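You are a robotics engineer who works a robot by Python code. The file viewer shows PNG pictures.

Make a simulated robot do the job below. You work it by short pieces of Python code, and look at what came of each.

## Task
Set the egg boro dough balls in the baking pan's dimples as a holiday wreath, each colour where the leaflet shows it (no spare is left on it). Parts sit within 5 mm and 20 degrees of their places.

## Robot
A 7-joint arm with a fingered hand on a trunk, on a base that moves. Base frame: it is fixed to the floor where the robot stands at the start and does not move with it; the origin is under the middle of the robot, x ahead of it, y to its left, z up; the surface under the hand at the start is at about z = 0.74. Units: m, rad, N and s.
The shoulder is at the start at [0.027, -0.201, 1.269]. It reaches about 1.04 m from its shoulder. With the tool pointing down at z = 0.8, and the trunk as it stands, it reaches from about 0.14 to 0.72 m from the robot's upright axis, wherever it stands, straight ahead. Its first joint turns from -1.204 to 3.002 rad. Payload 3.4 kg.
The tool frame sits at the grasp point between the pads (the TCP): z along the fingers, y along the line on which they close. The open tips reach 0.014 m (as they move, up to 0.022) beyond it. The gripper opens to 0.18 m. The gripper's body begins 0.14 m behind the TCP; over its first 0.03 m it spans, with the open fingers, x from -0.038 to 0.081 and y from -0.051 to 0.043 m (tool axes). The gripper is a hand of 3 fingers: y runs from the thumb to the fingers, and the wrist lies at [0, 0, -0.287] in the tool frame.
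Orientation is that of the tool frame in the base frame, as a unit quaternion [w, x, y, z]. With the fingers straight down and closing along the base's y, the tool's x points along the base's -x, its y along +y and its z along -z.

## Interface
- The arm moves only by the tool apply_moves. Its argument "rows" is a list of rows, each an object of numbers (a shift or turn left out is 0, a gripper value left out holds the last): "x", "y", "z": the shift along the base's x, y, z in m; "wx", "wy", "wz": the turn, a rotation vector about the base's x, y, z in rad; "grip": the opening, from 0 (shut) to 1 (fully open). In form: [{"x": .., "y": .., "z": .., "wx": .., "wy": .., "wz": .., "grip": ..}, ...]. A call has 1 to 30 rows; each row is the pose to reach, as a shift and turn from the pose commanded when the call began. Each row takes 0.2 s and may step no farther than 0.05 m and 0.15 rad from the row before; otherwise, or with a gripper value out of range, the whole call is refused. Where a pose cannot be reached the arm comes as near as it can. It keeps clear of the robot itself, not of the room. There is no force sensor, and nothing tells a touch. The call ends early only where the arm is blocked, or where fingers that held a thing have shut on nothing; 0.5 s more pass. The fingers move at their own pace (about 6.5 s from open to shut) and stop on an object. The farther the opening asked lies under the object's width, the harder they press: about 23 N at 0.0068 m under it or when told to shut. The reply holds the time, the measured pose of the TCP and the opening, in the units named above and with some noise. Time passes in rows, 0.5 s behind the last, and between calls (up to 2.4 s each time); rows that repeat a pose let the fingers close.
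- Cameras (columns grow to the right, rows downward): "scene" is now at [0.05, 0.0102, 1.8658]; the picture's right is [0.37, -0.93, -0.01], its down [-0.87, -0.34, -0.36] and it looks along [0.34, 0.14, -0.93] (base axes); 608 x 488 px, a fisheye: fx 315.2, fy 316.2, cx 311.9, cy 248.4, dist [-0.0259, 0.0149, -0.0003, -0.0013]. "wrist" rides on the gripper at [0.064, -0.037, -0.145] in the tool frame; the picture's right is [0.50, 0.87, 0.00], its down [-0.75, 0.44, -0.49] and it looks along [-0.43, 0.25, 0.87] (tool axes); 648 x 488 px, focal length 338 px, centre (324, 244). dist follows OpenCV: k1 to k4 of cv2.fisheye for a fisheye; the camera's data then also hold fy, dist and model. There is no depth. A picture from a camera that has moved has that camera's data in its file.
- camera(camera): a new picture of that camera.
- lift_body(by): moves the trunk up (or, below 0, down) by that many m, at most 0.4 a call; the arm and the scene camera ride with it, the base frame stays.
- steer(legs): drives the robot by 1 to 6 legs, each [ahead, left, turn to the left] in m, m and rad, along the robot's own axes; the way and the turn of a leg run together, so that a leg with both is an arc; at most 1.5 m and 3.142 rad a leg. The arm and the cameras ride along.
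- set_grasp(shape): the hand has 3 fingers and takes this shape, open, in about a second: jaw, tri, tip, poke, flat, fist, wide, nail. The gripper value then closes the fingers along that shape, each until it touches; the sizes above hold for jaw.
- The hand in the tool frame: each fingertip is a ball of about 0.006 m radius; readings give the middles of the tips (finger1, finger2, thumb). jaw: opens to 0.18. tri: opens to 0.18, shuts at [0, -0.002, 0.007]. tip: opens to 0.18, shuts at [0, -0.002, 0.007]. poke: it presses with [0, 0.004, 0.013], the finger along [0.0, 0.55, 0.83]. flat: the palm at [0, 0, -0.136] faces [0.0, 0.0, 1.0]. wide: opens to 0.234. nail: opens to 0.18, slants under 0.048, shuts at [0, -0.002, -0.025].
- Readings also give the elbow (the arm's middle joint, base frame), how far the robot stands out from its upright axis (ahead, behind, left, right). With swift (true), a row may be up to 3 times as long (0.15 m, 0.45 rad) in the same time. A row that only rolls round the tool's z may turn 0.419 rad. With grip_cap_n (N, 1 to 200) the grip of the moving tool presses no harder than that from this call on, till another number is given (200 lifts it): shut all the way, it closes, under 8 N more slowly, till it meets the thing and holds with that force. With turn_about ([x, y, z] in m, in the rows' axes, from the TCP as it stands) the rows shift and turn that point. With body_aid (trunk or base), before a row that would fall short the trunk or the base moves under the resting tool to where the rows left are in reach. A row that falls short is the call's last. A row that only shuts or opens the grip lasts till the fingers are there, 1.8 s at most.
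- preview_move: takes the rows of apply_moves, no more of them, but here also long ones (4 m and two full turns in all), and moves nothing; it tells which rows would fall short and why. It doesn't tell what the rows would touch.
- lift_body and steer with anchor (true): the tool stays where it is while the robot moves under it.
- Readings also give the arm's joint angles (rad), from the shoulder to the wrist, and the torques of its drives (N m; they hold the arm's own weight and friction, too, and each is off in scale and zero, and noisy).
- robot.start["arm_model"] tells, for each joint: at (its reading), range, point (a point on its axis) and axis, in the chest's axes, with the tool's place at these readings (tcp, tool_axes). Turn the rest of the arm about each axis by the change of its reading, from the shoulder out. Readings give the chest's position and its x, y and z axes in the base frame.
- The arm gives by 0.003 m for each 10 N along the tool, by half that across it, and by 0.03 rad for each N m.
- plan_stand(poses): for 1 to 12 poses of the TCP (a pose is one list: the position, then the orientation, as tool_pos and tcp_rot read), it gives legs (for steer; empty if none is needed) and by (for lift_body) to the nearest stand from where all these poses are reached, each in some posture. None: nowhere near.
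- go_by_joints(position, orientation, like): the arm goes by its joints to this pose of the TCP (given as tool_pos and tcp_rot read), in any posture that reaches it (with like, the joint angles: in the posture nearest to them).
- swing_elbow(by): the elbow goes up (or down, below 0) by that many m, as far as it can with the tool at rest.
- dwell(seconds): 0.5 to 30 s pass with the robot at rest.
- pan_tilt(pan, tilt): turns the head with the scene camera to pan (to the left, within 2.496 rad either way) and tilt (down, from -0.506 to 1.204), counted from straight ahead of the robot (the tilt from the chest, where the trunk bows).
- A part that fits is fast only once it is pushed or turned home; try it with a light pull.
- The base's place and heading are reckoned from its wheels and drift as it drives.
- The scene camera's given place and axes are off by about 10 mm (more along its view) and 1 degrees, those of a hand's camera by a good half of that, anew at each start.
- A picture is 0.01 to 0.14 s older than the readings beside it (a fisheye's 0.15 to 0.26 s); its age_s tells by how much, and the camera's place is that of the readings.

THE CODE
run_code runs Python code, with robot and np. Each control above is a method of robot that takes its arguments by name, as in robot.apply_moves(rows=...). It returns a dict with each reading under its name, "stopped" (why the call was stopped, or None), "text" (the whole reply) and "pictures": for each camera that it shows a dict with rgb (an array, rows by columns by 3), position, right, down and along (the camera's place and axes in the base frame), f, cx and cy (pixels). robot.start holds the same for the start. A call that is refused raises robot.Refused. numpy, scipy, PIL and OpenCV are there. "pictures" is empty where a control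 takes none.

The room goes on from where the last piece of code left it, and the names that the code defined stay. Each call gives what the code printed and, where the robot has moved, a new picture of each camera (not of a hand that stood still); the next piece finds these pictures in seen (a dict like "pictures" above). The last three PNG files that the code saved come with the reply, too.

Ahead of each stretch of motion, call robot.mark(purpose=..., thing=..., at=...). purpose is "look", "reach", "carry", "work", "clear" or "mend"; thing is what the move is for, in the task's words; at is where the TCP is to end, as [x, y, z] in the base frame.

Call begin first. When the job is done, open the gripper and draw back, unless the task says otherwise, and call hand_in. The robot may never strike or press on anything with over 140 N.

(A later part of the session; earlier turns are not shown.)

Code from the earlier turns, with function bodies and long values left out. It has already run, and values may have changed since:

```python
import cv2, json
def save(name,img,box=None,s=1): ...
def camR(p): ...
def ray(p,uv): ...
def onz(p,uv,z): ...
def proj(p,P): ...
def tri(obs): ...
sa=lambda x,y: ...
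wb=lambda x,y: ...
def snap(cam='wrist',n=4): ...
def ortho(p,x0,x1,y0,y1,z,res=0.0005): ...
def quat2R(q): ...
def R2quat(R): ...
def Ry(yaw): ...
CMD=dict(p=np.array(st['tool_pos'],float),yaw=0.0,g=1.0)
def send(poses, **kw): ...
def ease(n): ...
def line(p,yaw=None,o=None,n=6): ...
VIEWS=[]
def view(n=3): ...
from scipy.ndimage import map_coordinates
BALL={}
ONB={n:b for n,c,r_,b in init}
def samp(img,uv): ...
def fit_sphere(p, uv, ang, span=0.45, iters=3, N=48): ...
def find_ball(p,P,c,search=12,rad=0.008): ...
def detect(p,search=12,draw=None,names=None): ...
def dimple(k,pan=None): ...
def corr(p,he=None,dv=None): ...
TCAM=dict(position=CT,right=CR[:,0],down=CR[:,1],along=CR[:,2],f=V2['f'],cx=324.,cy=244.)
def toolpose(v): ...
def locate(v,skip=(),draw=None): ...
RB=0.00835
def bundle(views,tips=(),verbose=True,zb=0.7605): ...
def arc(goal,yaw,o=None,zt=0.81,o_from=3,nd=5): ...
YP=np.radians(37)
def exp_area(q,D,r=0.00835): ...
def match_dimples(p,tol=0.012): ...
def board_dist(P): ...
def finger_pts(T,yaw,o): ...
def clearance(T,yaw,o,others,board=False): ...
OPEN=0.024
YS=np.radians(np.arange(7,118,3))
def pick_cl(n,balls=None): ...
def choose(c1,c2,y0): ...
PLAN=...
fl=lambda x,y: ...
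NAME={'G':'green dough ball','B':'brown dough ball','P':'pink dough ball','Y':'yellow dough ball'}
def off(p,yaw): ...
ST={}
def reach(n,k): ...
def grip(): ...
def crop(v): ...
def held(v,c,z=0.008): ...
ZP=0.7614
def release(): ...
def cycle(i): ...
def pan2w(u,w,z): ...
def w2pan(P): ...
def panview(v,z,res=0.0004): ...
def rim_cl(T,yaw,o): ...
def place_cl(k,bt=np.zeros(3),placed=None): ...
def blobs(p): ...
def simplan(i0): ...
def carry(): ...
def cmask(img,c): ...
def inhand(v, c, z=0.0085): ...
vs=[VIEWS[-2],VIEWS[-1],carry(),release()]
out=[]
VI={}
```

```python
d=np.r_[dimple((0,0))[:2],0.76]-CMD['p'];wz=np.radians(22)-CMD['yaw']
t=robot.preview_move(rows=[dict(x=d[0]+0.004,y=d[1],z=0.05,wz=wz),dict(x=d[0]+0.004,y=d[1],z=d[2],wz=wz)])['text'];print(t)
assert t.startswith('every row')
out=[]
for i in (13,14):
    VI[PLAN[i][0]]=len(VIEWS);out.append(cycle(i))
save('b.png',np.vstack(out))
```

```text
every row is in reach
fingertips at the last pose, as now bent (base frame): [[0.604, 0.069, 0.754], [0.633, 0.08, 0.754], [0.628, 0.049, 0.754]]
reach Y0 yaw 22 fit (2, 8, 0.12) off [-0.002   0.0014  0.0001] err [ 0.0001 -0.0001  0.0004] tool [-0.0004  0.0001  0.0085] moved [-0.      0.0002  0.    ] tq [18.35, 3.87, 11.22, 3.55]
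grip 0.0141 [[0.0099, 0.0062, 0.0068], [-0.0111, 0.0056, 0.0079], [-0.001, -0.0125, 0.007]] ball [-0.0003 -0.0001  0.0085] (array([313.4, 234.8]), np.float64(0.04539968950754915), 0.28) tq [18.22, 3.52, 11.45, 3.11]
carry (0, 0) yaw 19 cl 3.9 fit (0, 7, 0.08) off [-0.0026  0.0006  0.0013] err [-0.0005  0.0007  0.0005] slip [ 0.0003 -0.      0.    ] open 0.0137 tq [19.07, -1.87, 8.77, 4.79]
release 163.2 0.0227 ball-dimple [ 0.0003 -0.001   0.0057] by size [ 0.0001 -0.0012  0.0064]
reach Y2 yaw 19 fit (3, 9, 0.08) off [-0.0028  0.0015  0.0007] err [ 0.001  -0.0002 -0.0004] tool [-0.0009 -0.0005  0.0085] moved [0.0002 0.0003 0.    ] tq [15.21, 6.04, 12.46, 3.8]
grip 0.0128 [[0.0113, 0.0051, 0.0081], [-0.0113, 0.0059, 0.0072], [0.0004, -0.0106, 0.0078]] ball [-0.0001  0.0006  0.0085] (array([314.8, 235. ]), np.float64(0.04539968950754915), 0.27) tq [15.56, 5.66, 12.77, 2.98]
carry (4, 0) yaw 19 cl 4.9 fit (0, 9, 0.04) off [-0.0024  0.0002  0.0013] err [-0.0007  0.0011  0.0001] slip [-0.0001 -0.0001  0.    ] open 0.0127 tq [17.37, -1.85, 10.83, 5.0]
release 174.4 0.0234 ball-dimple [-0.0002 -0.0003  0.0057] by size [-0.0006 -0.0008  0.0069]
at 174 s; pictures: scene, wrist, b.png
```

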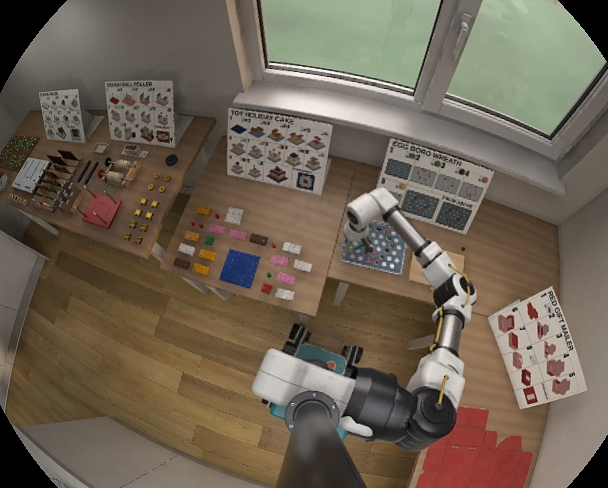

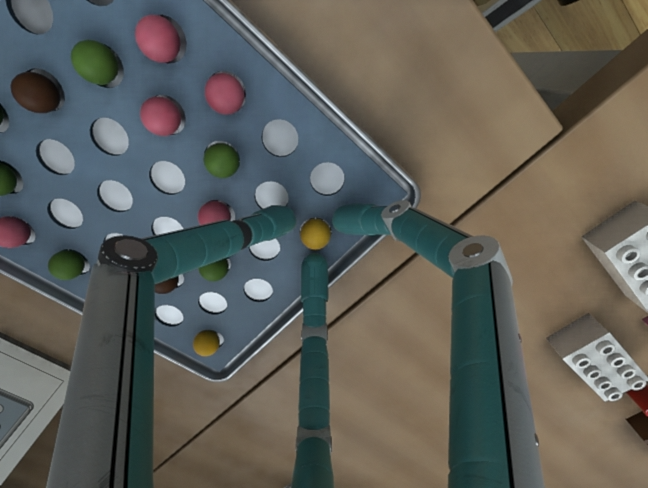

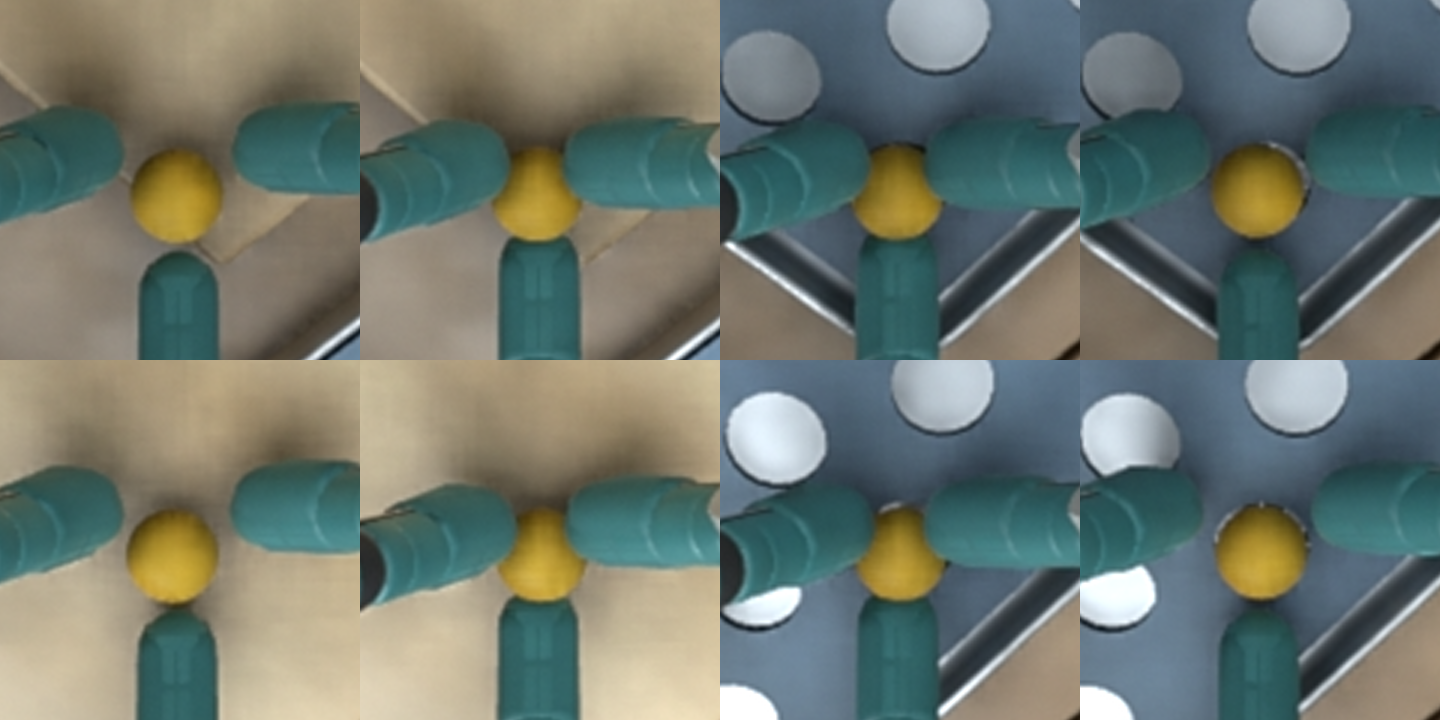

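```python
out=[]
for i in (15,16):
    VI[PLAN[i][0]]=len(VIEWS);out.append(cycle(i))
save('b.png',np.vstack(out))
def local(v,P,z,h=0.04,res=0.0002):
    u0,w0=w2pan(P)
    U,Wd=np.meshgrid(u0+np.arange(h,-h,-res)[:400],w0+np.arange(h,-h,-res)[:400],indexing='ij')
    uv=proj(corr(v),pan2w(U.ravel(),Wd.ravel(),z)).astype(np.float32).reshape(*U.shape,2)
    im=np.clip(cv2.remap(v['rgb'].astype(np.float32),uv[...,0],uv[...,1],cv2.INTER_CUBIC)*1.25,0,255).astype(np.uint8)
    cv2.circle(im,(200,200),2,(255,0,0),-1);return im
rows=[]
for n,ids in (('Y1',[VI['P2'],VI['P4'],VI['Y4'],25]),('Y5',[2,VI['P4'],VI['Y4'],VI['Y2']])):
    rows.append(np.hstack([local(VIEWS[i],BALL[n],0.752) for i in ids]))
    print(n,BALL[n],[ (onz(corr(v),v['balls'][n][0],0.7483)[0][:2]) for v in VIEWS if n in v.get('balls',{}) and v['balls'][n][2]>0.9])
    print([np.round(w2pan(corr(VIEWS[i])['position'])-w2pan(BALL[n]),3) for i in ids])
save('a.png',np.vstack(rows))
```

```text
reach Y3 yaw 19 fit (4, 5, 0.17) off [-0.0014  0.0005 -0.    ] err [-0.0003  0.0008  0.0003] tool [-0.0003  0.001   0.0085] moved [0.0002 0.0002 0.    ] tq [15.07, 6.73, 12.65, 3.17]
grip 0.0142 [[0.011, 0.0062, 0.0071], [-0.0115, 0.0061, 0.0075], [-0.0001, -0.0132, 0.0079]] ball [-0.0008  0.0001  0.0085] (array([313.2, 235.6]), np.float64(0.04539968950754915), 0.28) tq [15.26, 6.86, 12.29, 2.84]
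carry (2, 3) yaw 19 cl 16.1 fit (0, 12, 0.14) off [-0.003   0.0007  0.0014] err [ 0.0004  0.0002 -0.0002] slip [ 0.0004 -0.0005  0.    ] open 0.0135 tq [18.35, -0.01, 11.18, 4.25]
release 185.4 0.0243 ball-dimple [-0.0011 -0.0013  0.0057] by size [-0.0017 -0.002   0.0074]
reach Y4 yaw 19 fit (2, 1, 0.04) off [-0.0015  0.0011  0.0011] err [-0.0003  0.0004 -0.0008] tool [0.0004 0.0004 0.0085] moved [0.     0.0004 0.    ] tq [12.19, 9.59, 12.85, 2.25]
grip 0.0119 [[0.0106, 0.0056, 0.0088], [-0.0103, 0.0056, 0.008], [0.0001, -0.0116, 0.0066]] ball [-0.0003  0.      0.0085] (array([313.6, 234.8]), np.float64(0.04539968950754915), 0.28) tq [11.94, 9.49, 12.78, 2.56]
carry (4, 6) yaw 55 cl 4.2 fit (0, 7, 0.04) off [-0.0026  0.0009  0.001 ] err [-0.0004  0.0003 -0.    ] slip [0.0001 0.0003 0.    ] open 0.0123 tq [16.22, 2.57, 12.08, 3.91]
release 196.6 0.0235 ball-dimple [-0.0004  0.0007  0.0057] by size [-0.0005 -0.      0.0071]
Y1 [ 0.5774 -0.4189  0.7482] [array([ 0.5772, -0.4189]), array([ 0.5773, -0.4189]), array([ 0.5773, -0.4188])]
[array([-0.004, -0.03 ]), array([-0.162,  0.023]), array([-0.138, -0.003]), array([0.005, 0.003])]
Y5 [ 0.4752 -0.2944  0.7482] [array([ 0.475 , -0.2943]), array([ 0.4752, -0.2944]), array([ 0.4751, -0.2945]), array([ 0.4752, -0.2944]), array([ 0.4751, -0.2945])]
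[array([-0.011,  0.004]), array([-0.076, -0.113]), array([-0.052, -0.139]), array([ 0.008, -0.013])]
at 197 s; pictures: scene, wrist, b.png, a.png
```

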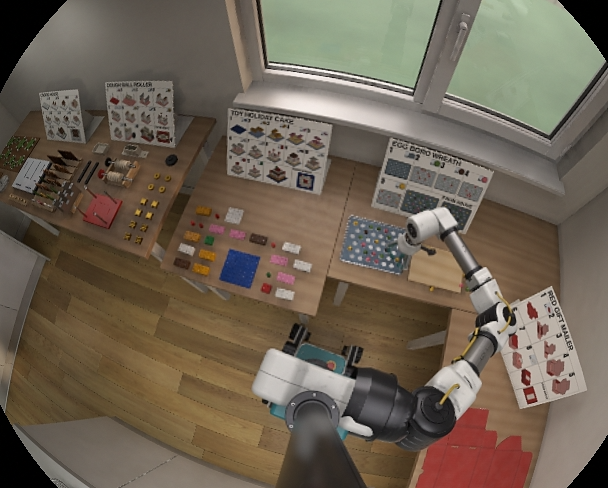

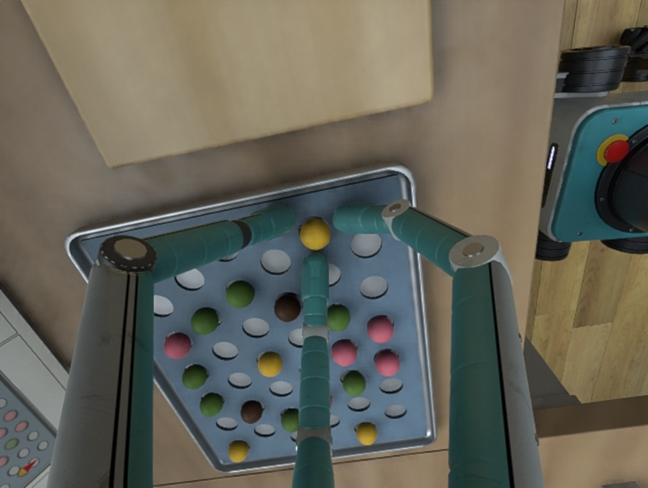

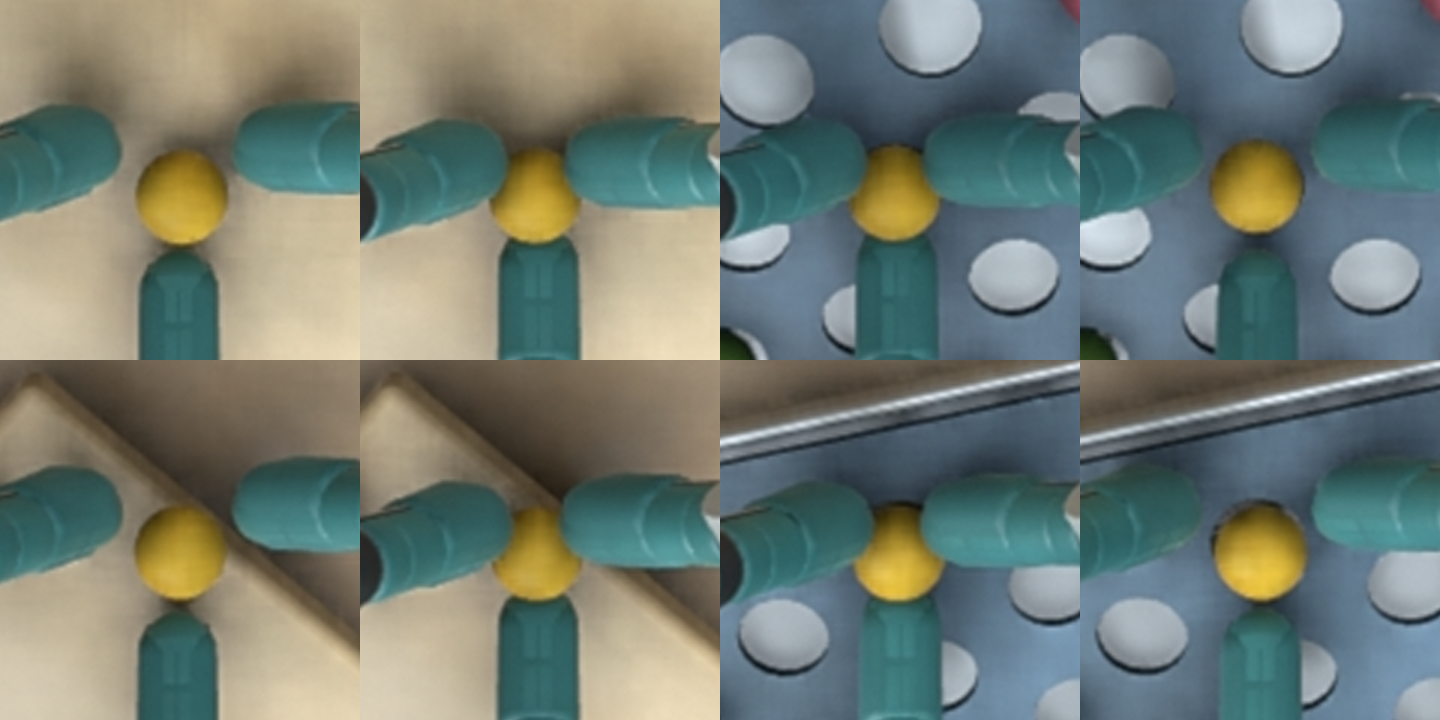

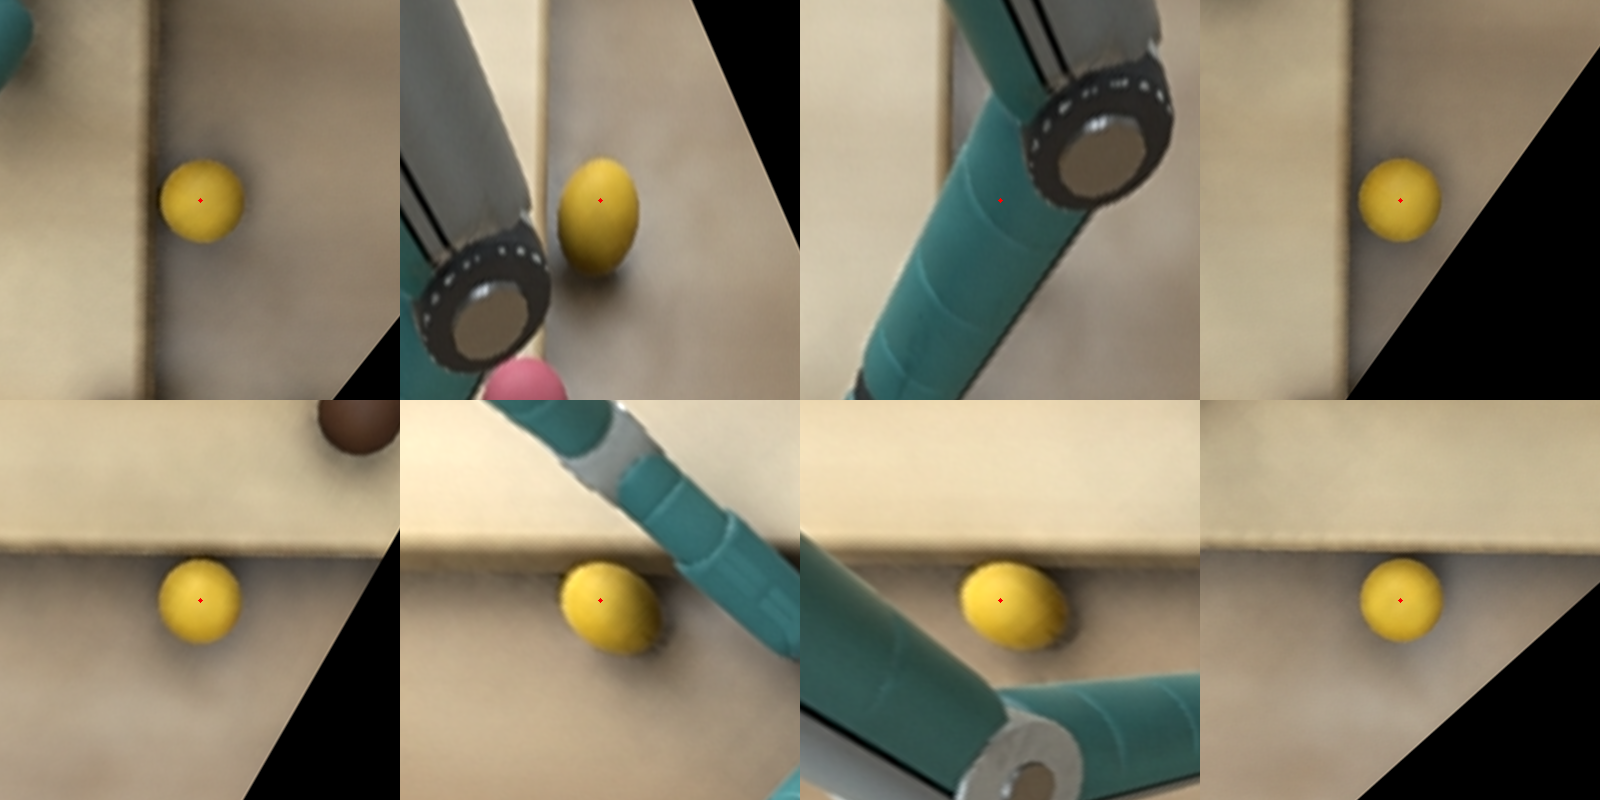

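```python
AB=np.radians(6.2);nb=np.array([np.cos(AB),np.sin(AB),0])   # from the ball toward the board
n,k='Y5',(0,6);yaw=AB+np.radians(30)
G=BALL[n]+[0,0,0.0088]-nb*0.0072
robot.mark(purpose='reach',thing=NAME['Y'],at=G.tolist())
r=send(arc(G+[0,0,0.015]-off(G,yaw),yaw,OPEN));assert not r['stopped']
v=view(3);T,Rt=locate(v);print(r['fingertips'],r['opening'],r['joint torques'],v['fit'],T-CMD['p'],v['balls'].get('Y5'))
print('ball-T',BALL[n]-T,'along',(BALL[n]-T)@nb,'across',np.cross(nb,BALL[n]-T)[2],'tool',Rt.T@(BALL[n]-T))
save('b.png',v['rgb']*1.2,(220,130,420,320),6)
save('a.png',np.hstack([local(v,BALL[n],0.752),local(v,BALL[n],0.7483),local(v,BALL[n],T[2]-0.0072)]))
```

```text
[[0.0162, 0.0094, 0.0076], [-0.0147, 0.0096, 0.0067], [0.0002, -0.0186, 0.0067]] 0.0236 [12.49, 7.71, 13.0, 2.89, 1.1, -0.16, 0.05] (1, 5, 0.04) [-0.0027  0.0013  0.0003] (array([302.9238, 228.086 ]), np.float64(0.04242697305249175), np.float64(0.7083333333333334))
ball-T [ 0.0076  0.0006 -0.0236] along 0.00761977054733619 across -0.00019333243124415958 tool [-0.0064 -0.004   0.0236]
at 200 s; pictures: scene, wrist, b.png, a.png
```

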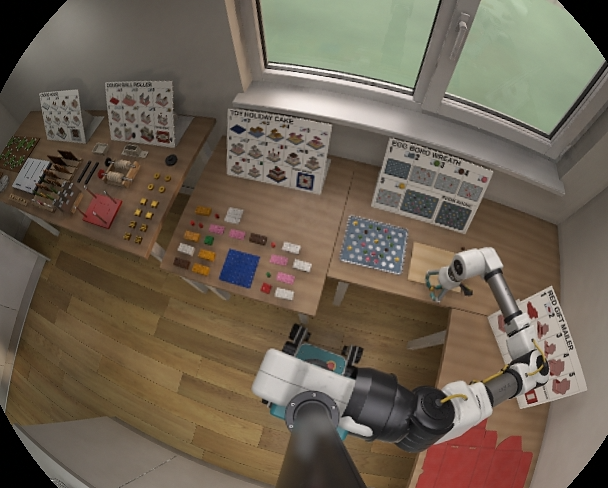

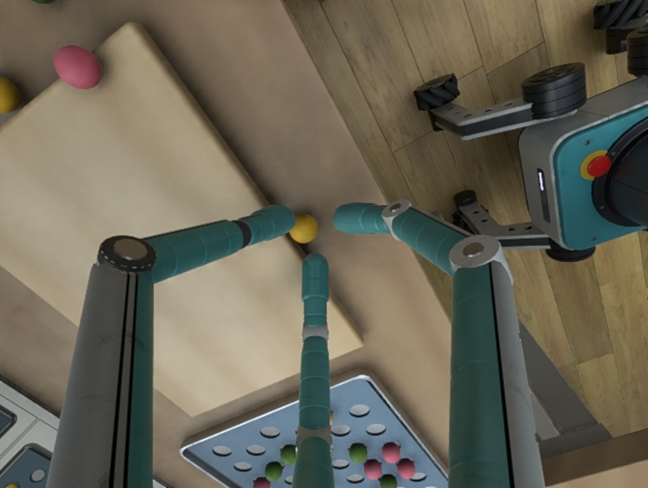

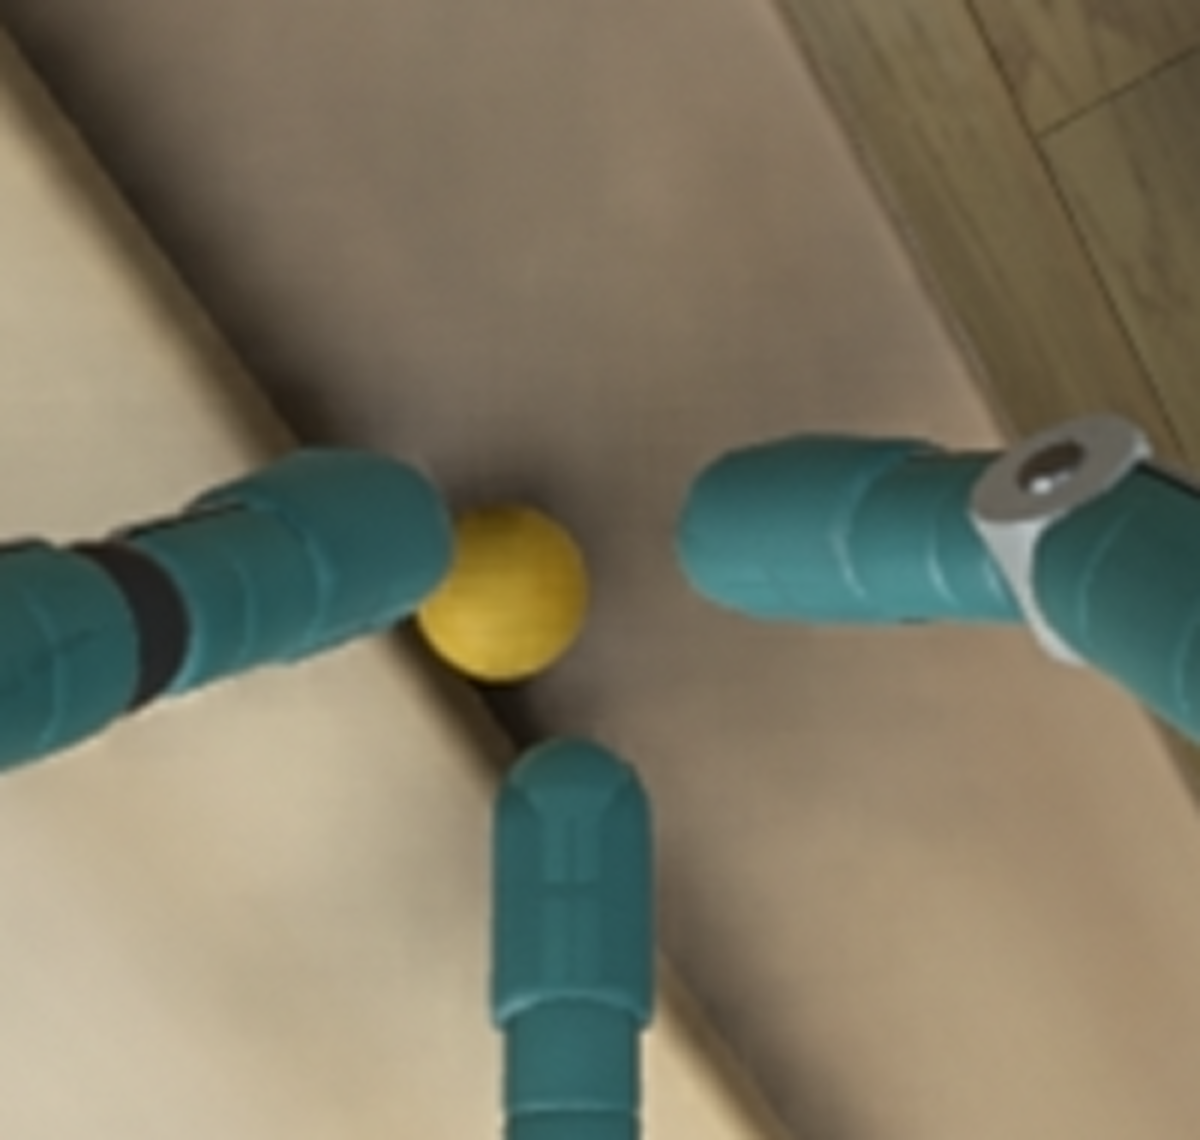

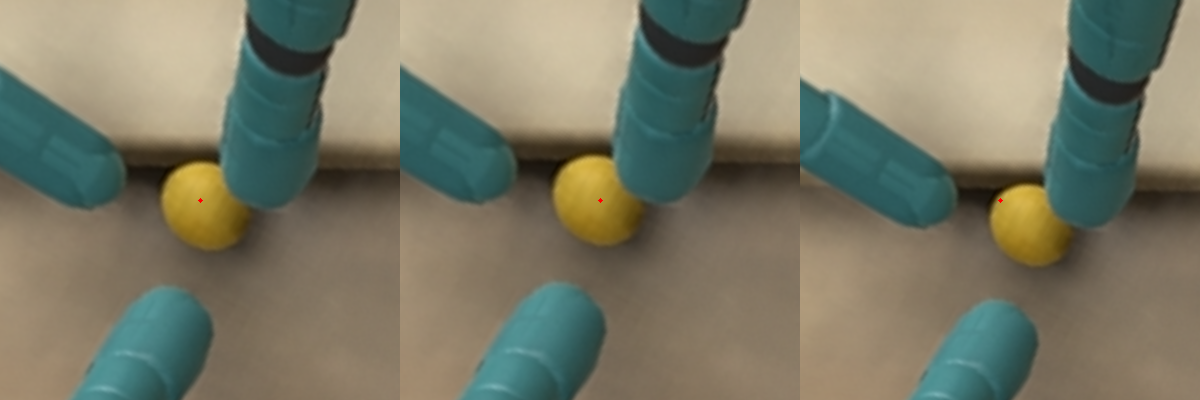

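```python
lf=np.array([-nb[1],nb[0],0])
goal=CMD['p']+nb*0.0008+lf*0.0003+[0,0,BALL[n][2]+0.0086-T[2]]
r=send(line(goal,n=3))
v=view(3);T,Rt=locate(v);print(r['fingertips'],r['opening'],r['joint torques'],v['fit'],T-CMD['p'],v['balls'].get('Y5'))
X=onz(corr(v),inhand(v,'Y')[1][0],BALL[n][2])[0];print(X-BALL[n])
print('ball-T',X-T,'along',(X-T)@nb,'across',(X-T)@lf,'tool',Rt.T@(X-T))
save('b.png',v['rgb']*1.2,(220,130,420,320),6)
save('a.png',np.hstack([local(v,BALL[n],0.752),local(v,BALL[n],T[2]-0.0072)]))
```

```text
[[0.0162, 0.0094, 0.0076], [-0.0147, 0.0096, 0.0067], [0.0002, -0.0186, 0.0067]] 0.0239 [12.57, 7.34, 12.64, 3.59, 0.69, -0.7, 0.07] (1, 3, 0.06) [-0.0026  0.001   0.0009] (array([303.789 , 239.6609]), np.float64(0.04530260239182262), np.float64(0.7291666666666666))
[0.0004 0.001  0.    ]
ball-T [ 0.0071  0.0016 -0.0092] along 0.007234678081631921 across 0.0008428977047715197 tool [-0.0067 -0.0029  0.0093]
at 201 s; pictures: scene, wrist, b.png, a.png
```

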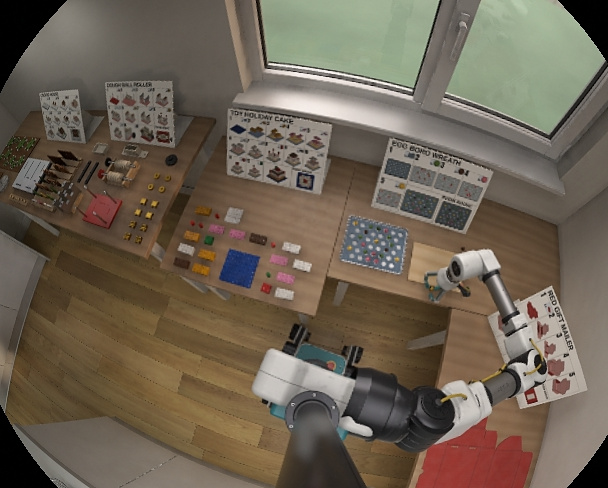

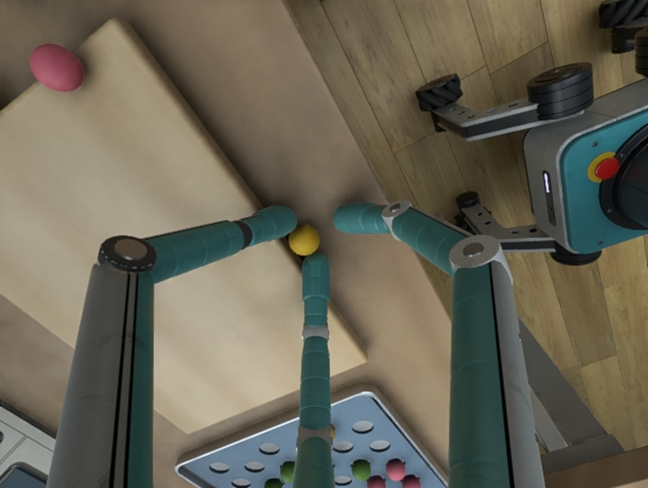

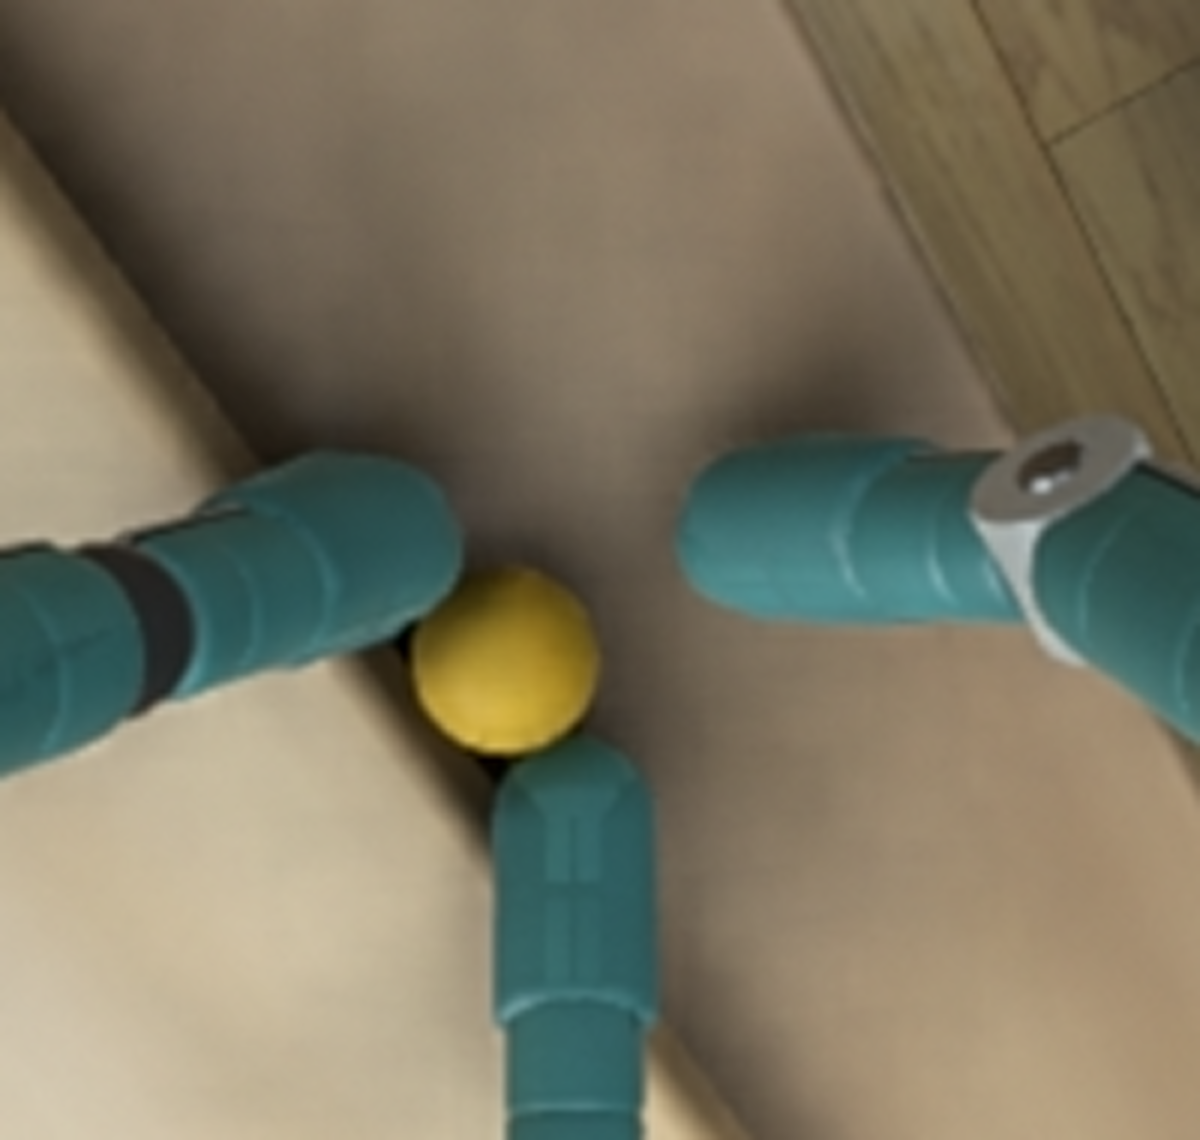

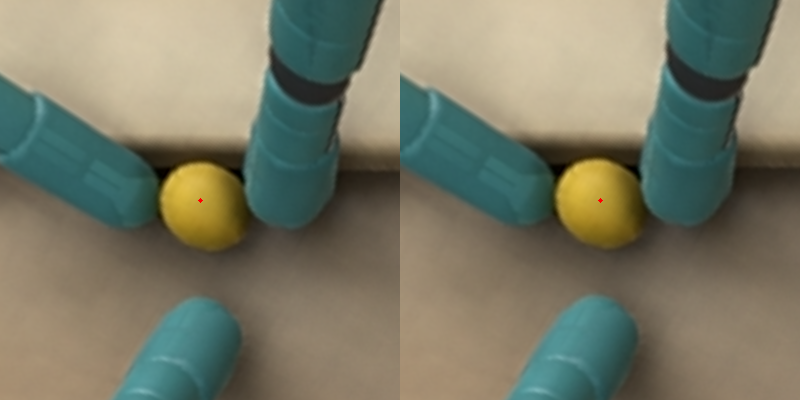

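```python
p=CMD['p']+nb*0.0023+[0,0,-0.0006]
r=send([(p,CMD['yaw'],0.0),(p,CMD['yaw'],0.0)],grip_cap_n=3)
v=view(3);T,Rt=locate(v,skip=['Y5']);print(r['t'],r['fingertips'],r['opening'],r['joint torques'],v['fit'],T-CMD['p'])
ih=inhand(v,'Y');print(ih)
X=onz(corr(v),ih[1][0],BALL[n][2])[0];print(X-BALL[n])
print('ball-T',X-T,'along',(X-T)@nb,'across',(X-T)@lf,'tool',Rt.T@(X-T))
save('b.png',v['rgb']*1.2,(220,130,420,320),6)
save('a.png',np.hstack([local(v,BALL[n],0.752),local(v,BALL[n],T[2]-0.0072)]))
```

```text
202.0 [[0.007, 0.0041, 0.0069], [-0.0132, 0.0085, 0.0074], [0.0, -0.0147, 0.0064]] 0.0148 [12.91, 8.69, 12.97, 2.76, 0.71, -0.46, 0.01] (1, 4, 0.09) [-0.003   0.0007  0.0008]
(array([-0.0057, -0.0028,  0.0085]), (array([304.4, 240.2]), np.float64(0.04539968950754915), 0.32))
[0.0014 0.0006 0.    ]
ball-T [ 0.0063  0.0012 -0.0086] along 0.006357767585103414 across 0.0005149749594674829 tool [-0.0057 -0.0027  0.0086]
at 202 s; pictures: scene, wrist, b.png, a.png
```

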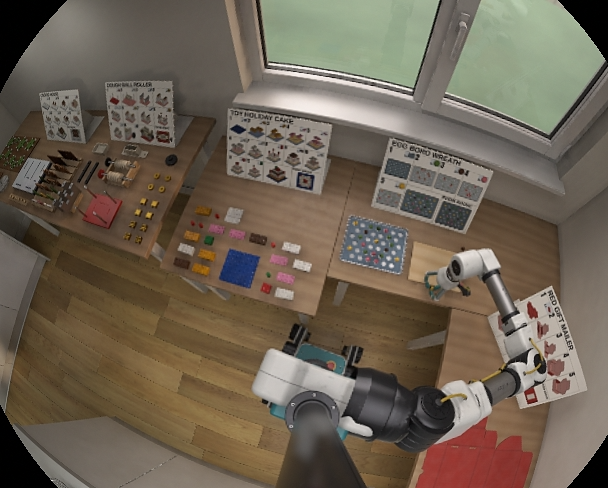

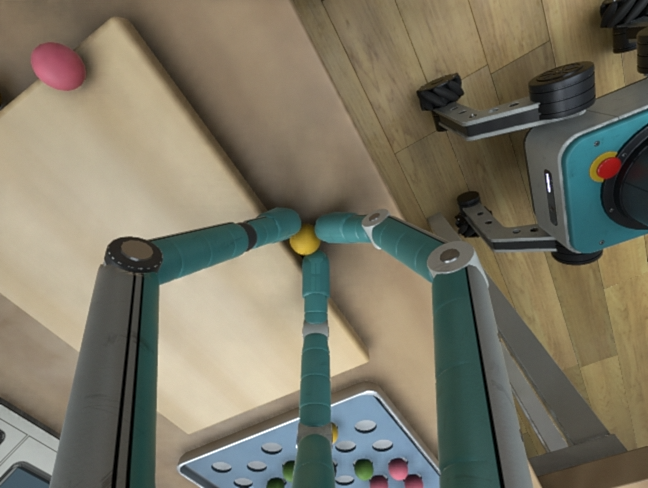

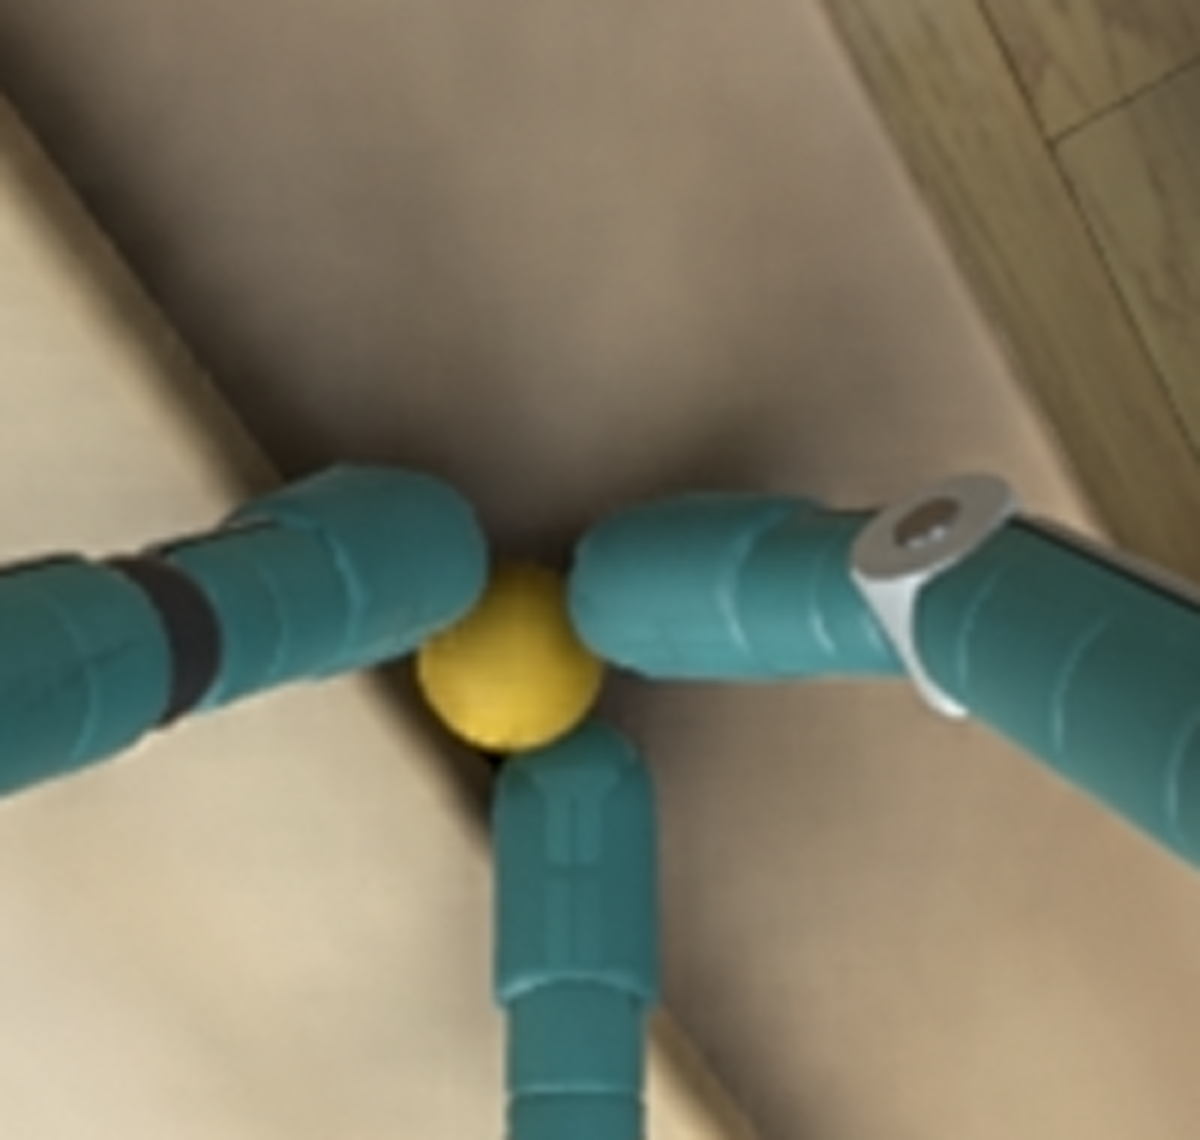

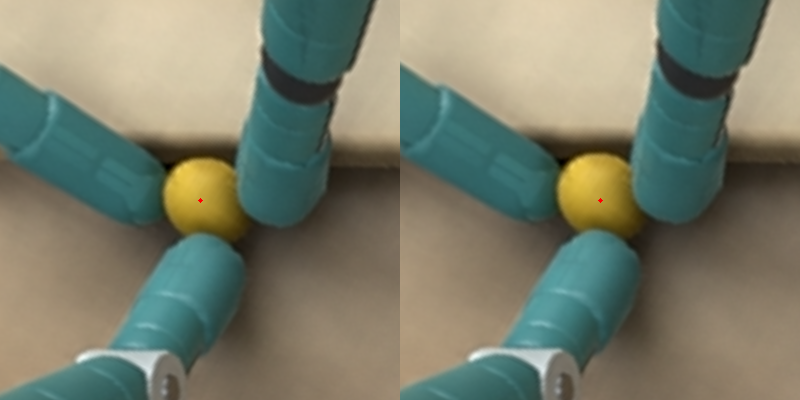

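```python
ST.update(n='Y5',k=(0,6));bt0=ih[0]
c=place_cl((0,6),bt0);print(np.round(c*1000,1))
j=(-np.minimum(c,0.004)*1000+0.6*abs(YS-CMD['yaw'])+0.15*abs(YS-YP)).argmin();print(np.degrees(YS[j]))
G=dimple((0,6))-Ry(YS[j]).apply(bt0);G[2]=ZP
robot.mark(purpose='carry',thing=NAME['Y'],at=G.tolist())
p=CMD['p']
r=send([(p-nb*0.002+[0,0,0.003],CMD['yaw'],None),(p-nb*0.003+[0,0,0.010],CMD['yaw'],None),(p-nb*0.003+[0,0,0.016],CMD['yaw'],None)])
v=view(3);ih=inhand(v,'Y');print(r['fingertips'],r['opening'],ih,ih[0]-bt0)
save('b.png',v['rgb']*1.2,(220,130,420,320),4)
```

```text
[ 0.6  0.4  0.2  0.1 -0.  -0.1 -0.1 -0.1  0.   0.1  0.3  0.5  0.7  1.   1.4  1.8  2.2  2.7  3.2  3.8  4.4  3.3  2.3  1.3  0.4 -0.5 -1.2 -1.9 -2.6
 -3.2 -3.8 -4.2 -4.6 -5.  -5.4 -5.6 -5.9]
67.0
[[0.0051, 0.0021, 0.0069], [-0.0119, 0.0082, 0.0073], [0.0, -0.0147, 0.0064]] 0.0134 (array([-0.0063, -0.0038,  0.0085]), (array([302.2, 240.2]), np.float64(0.04539968950754915), 0.26)) [-0.0006 -0.001   0.    ]
at 203 s; pictures: scene, wrist, b.png
```

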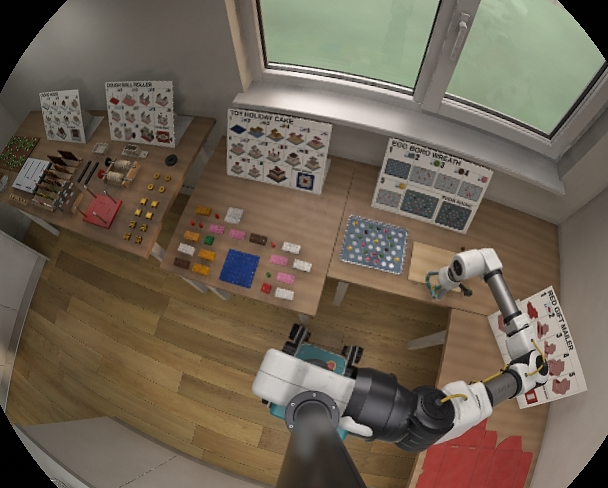

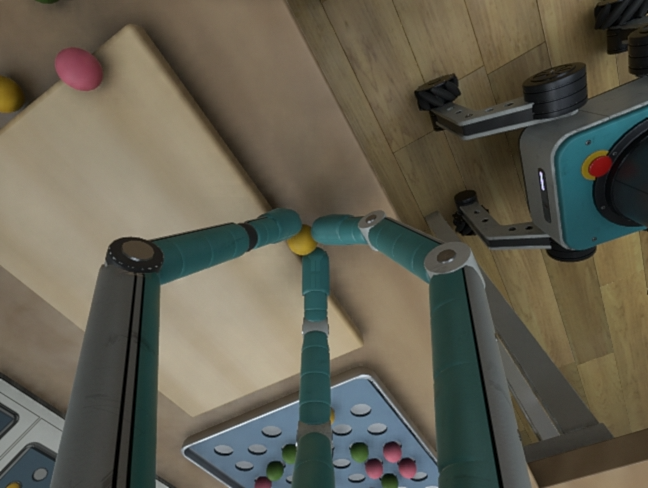

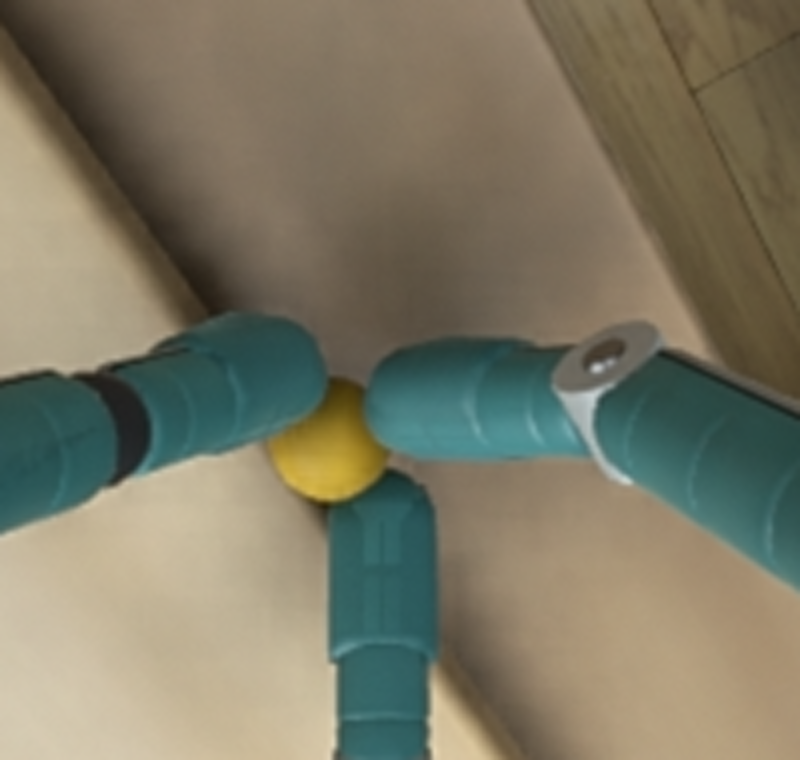

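```python
T,Rt=locate(VIEWS[-1],skip=['Y5']);print(T,VIEWS[-1]['fit'])
dxy=nb*0.030+lf*0.012;dz=0.7604+0.0087-T[2]
robot.mark(purpose='carry',thing=NAME['Y'],at=(T+dxy+[0,0,dz]).tolist())
p=CMD['p']
r=send([(p+dxy*s+[0,0,z],CMD['yaw'],None) for s,z in ((0.25,0.002),(0.7,0.002),(0.97,-0.001),(1,dz))])
a=view(2);T,Rt=locate(a,skip=['Y5']);ih=inhand(a,'Y');print(T,a['fit'],r['fingertips'],r['opening'],ih,r['stopped'])
assert ih is not None
r=send([(CMD['p'],CMD['yaw'],OPEN)])
b=view(2);T,Rt=locate(b,skip=['Y5']);ih=inhand(b,'Y');print(T,b['fit'],r['fingertips'],r['opening'],ih)
X=onz(corr(b),ih[1][0],0.7604)[0];print(X,X-T)
save('b.png',np.hstack([crop(a),crop(b)]))
```

```text
[ 0.4677 -0.2955  0.7721] (1, 6, 0.12)
[ 0.4961 -0.2793  0.7705] (0, 6, 0.05) [[0.0051, 0.0021, 0.0069], [-0.012, 0.0072, 0.0068], [0.0, -0.0147, 0.0064]] 0.0135 (array([-0.0059, -0.0038,  0.0085]), (array([302.6, 239.6]), np.float64(0.04539968950754915), 0.26)) None
[ 0.496  -0.2791  0.7704] (0, 6, 0.04) [[0.016, 0.0084, 0.0071], [-0.0152, 0.0087, 0.0075], [-0.0004, -0.0179, 0.0074]] 0.0235 (array([-0.0057, -0.0042,  0.0085]), (array([302., 239.]), np.float64(0.04539968950754915), 0.33))
[ 0.5036 -0.2785  0.7604] [ 0.0075  0.0006 -0.01  ]
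at 205 s; pictures: scene, wrist, b.png
```

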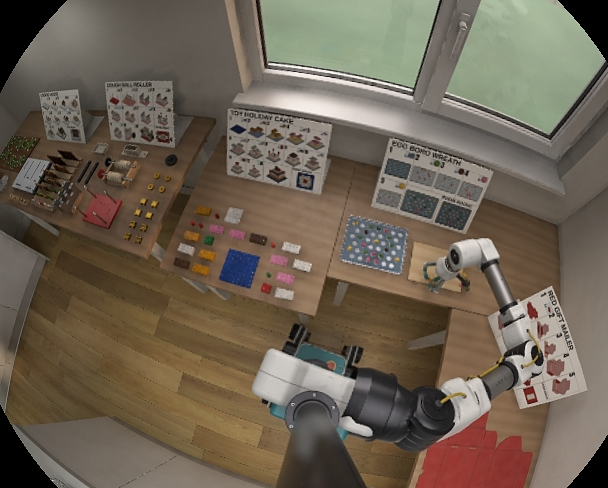

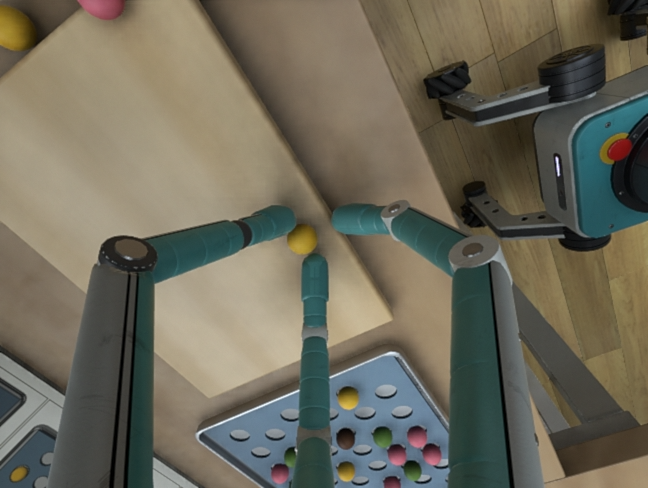

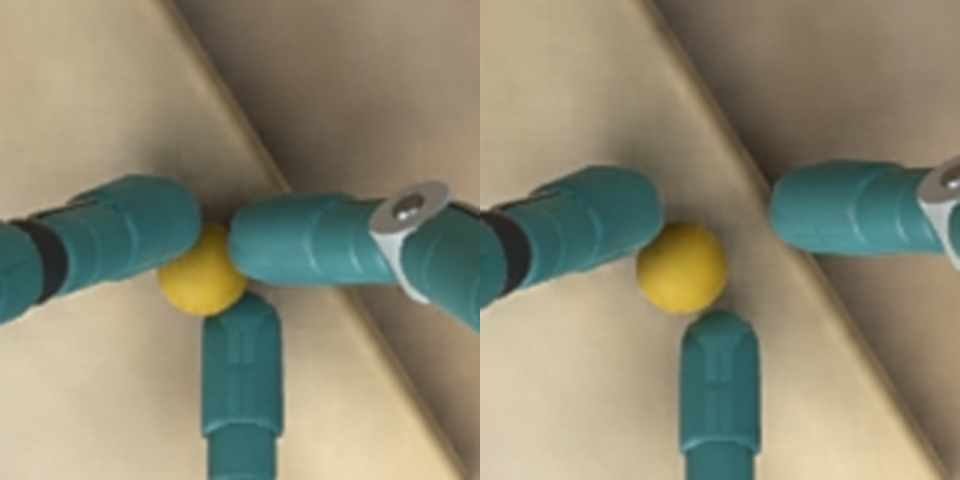

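```python
BALL['Y5']=X;ONB['Y5']=1
G=X+[0,0,0.0086];e=G-T
robot.mark(purpose='reach',thing=NAME['Y'],at=G.tolist())
p=CMD['p']
r=send([(p+e*0.6,CMD['yaw'],None),(p+e,CMD['yaw'],None),(p+e,CMD['yaw'],0.0)],grip_cap_n=4)
a=view(2);ih=inhand(a,'Y');print(r['fingertips'],r['opening'],ih,r['stopped'],locate(a,skip=['Y5'])[0])
assert np.linalg.norm(ih[0][:2])<0.003 and 0.008<r['opening']<0.018
b=carry();c=release()
save('b.png',np.hstack([crop(a),crop(b),crop(c)]))
```

```text
[[0.0095, 0.0065, 0.0075], [-0.0112, 0.006, 0.0069], [0.0007, -0.0134, 0.0067]] 0.0144 (array([-0.0012, -0.0004,  0.0085]), (array([312.2, 235.8]), np.float64(0.04539968950754915), 0.28)) None [ 0.5035 -0.2788  0.7683]
carry (0, 6) yaw 58 cl 3.9 fit (0, 6, 0.04) off [-0.0027  0.0009  0.0016] err [-0.0002  0.0005 -0.0005] slip [ 0.0003 -0.0004  0.    ] open 0.0145 tq [19.5, 2.16, 10.75, 3.99]
release 211.8 0.0232 ball-dimple [-0.0008 -0.001   0.0057] by size [-0.0009 -0.0016  0.007 ]
at 212 s; pictures: scene, wrist, b.png
```

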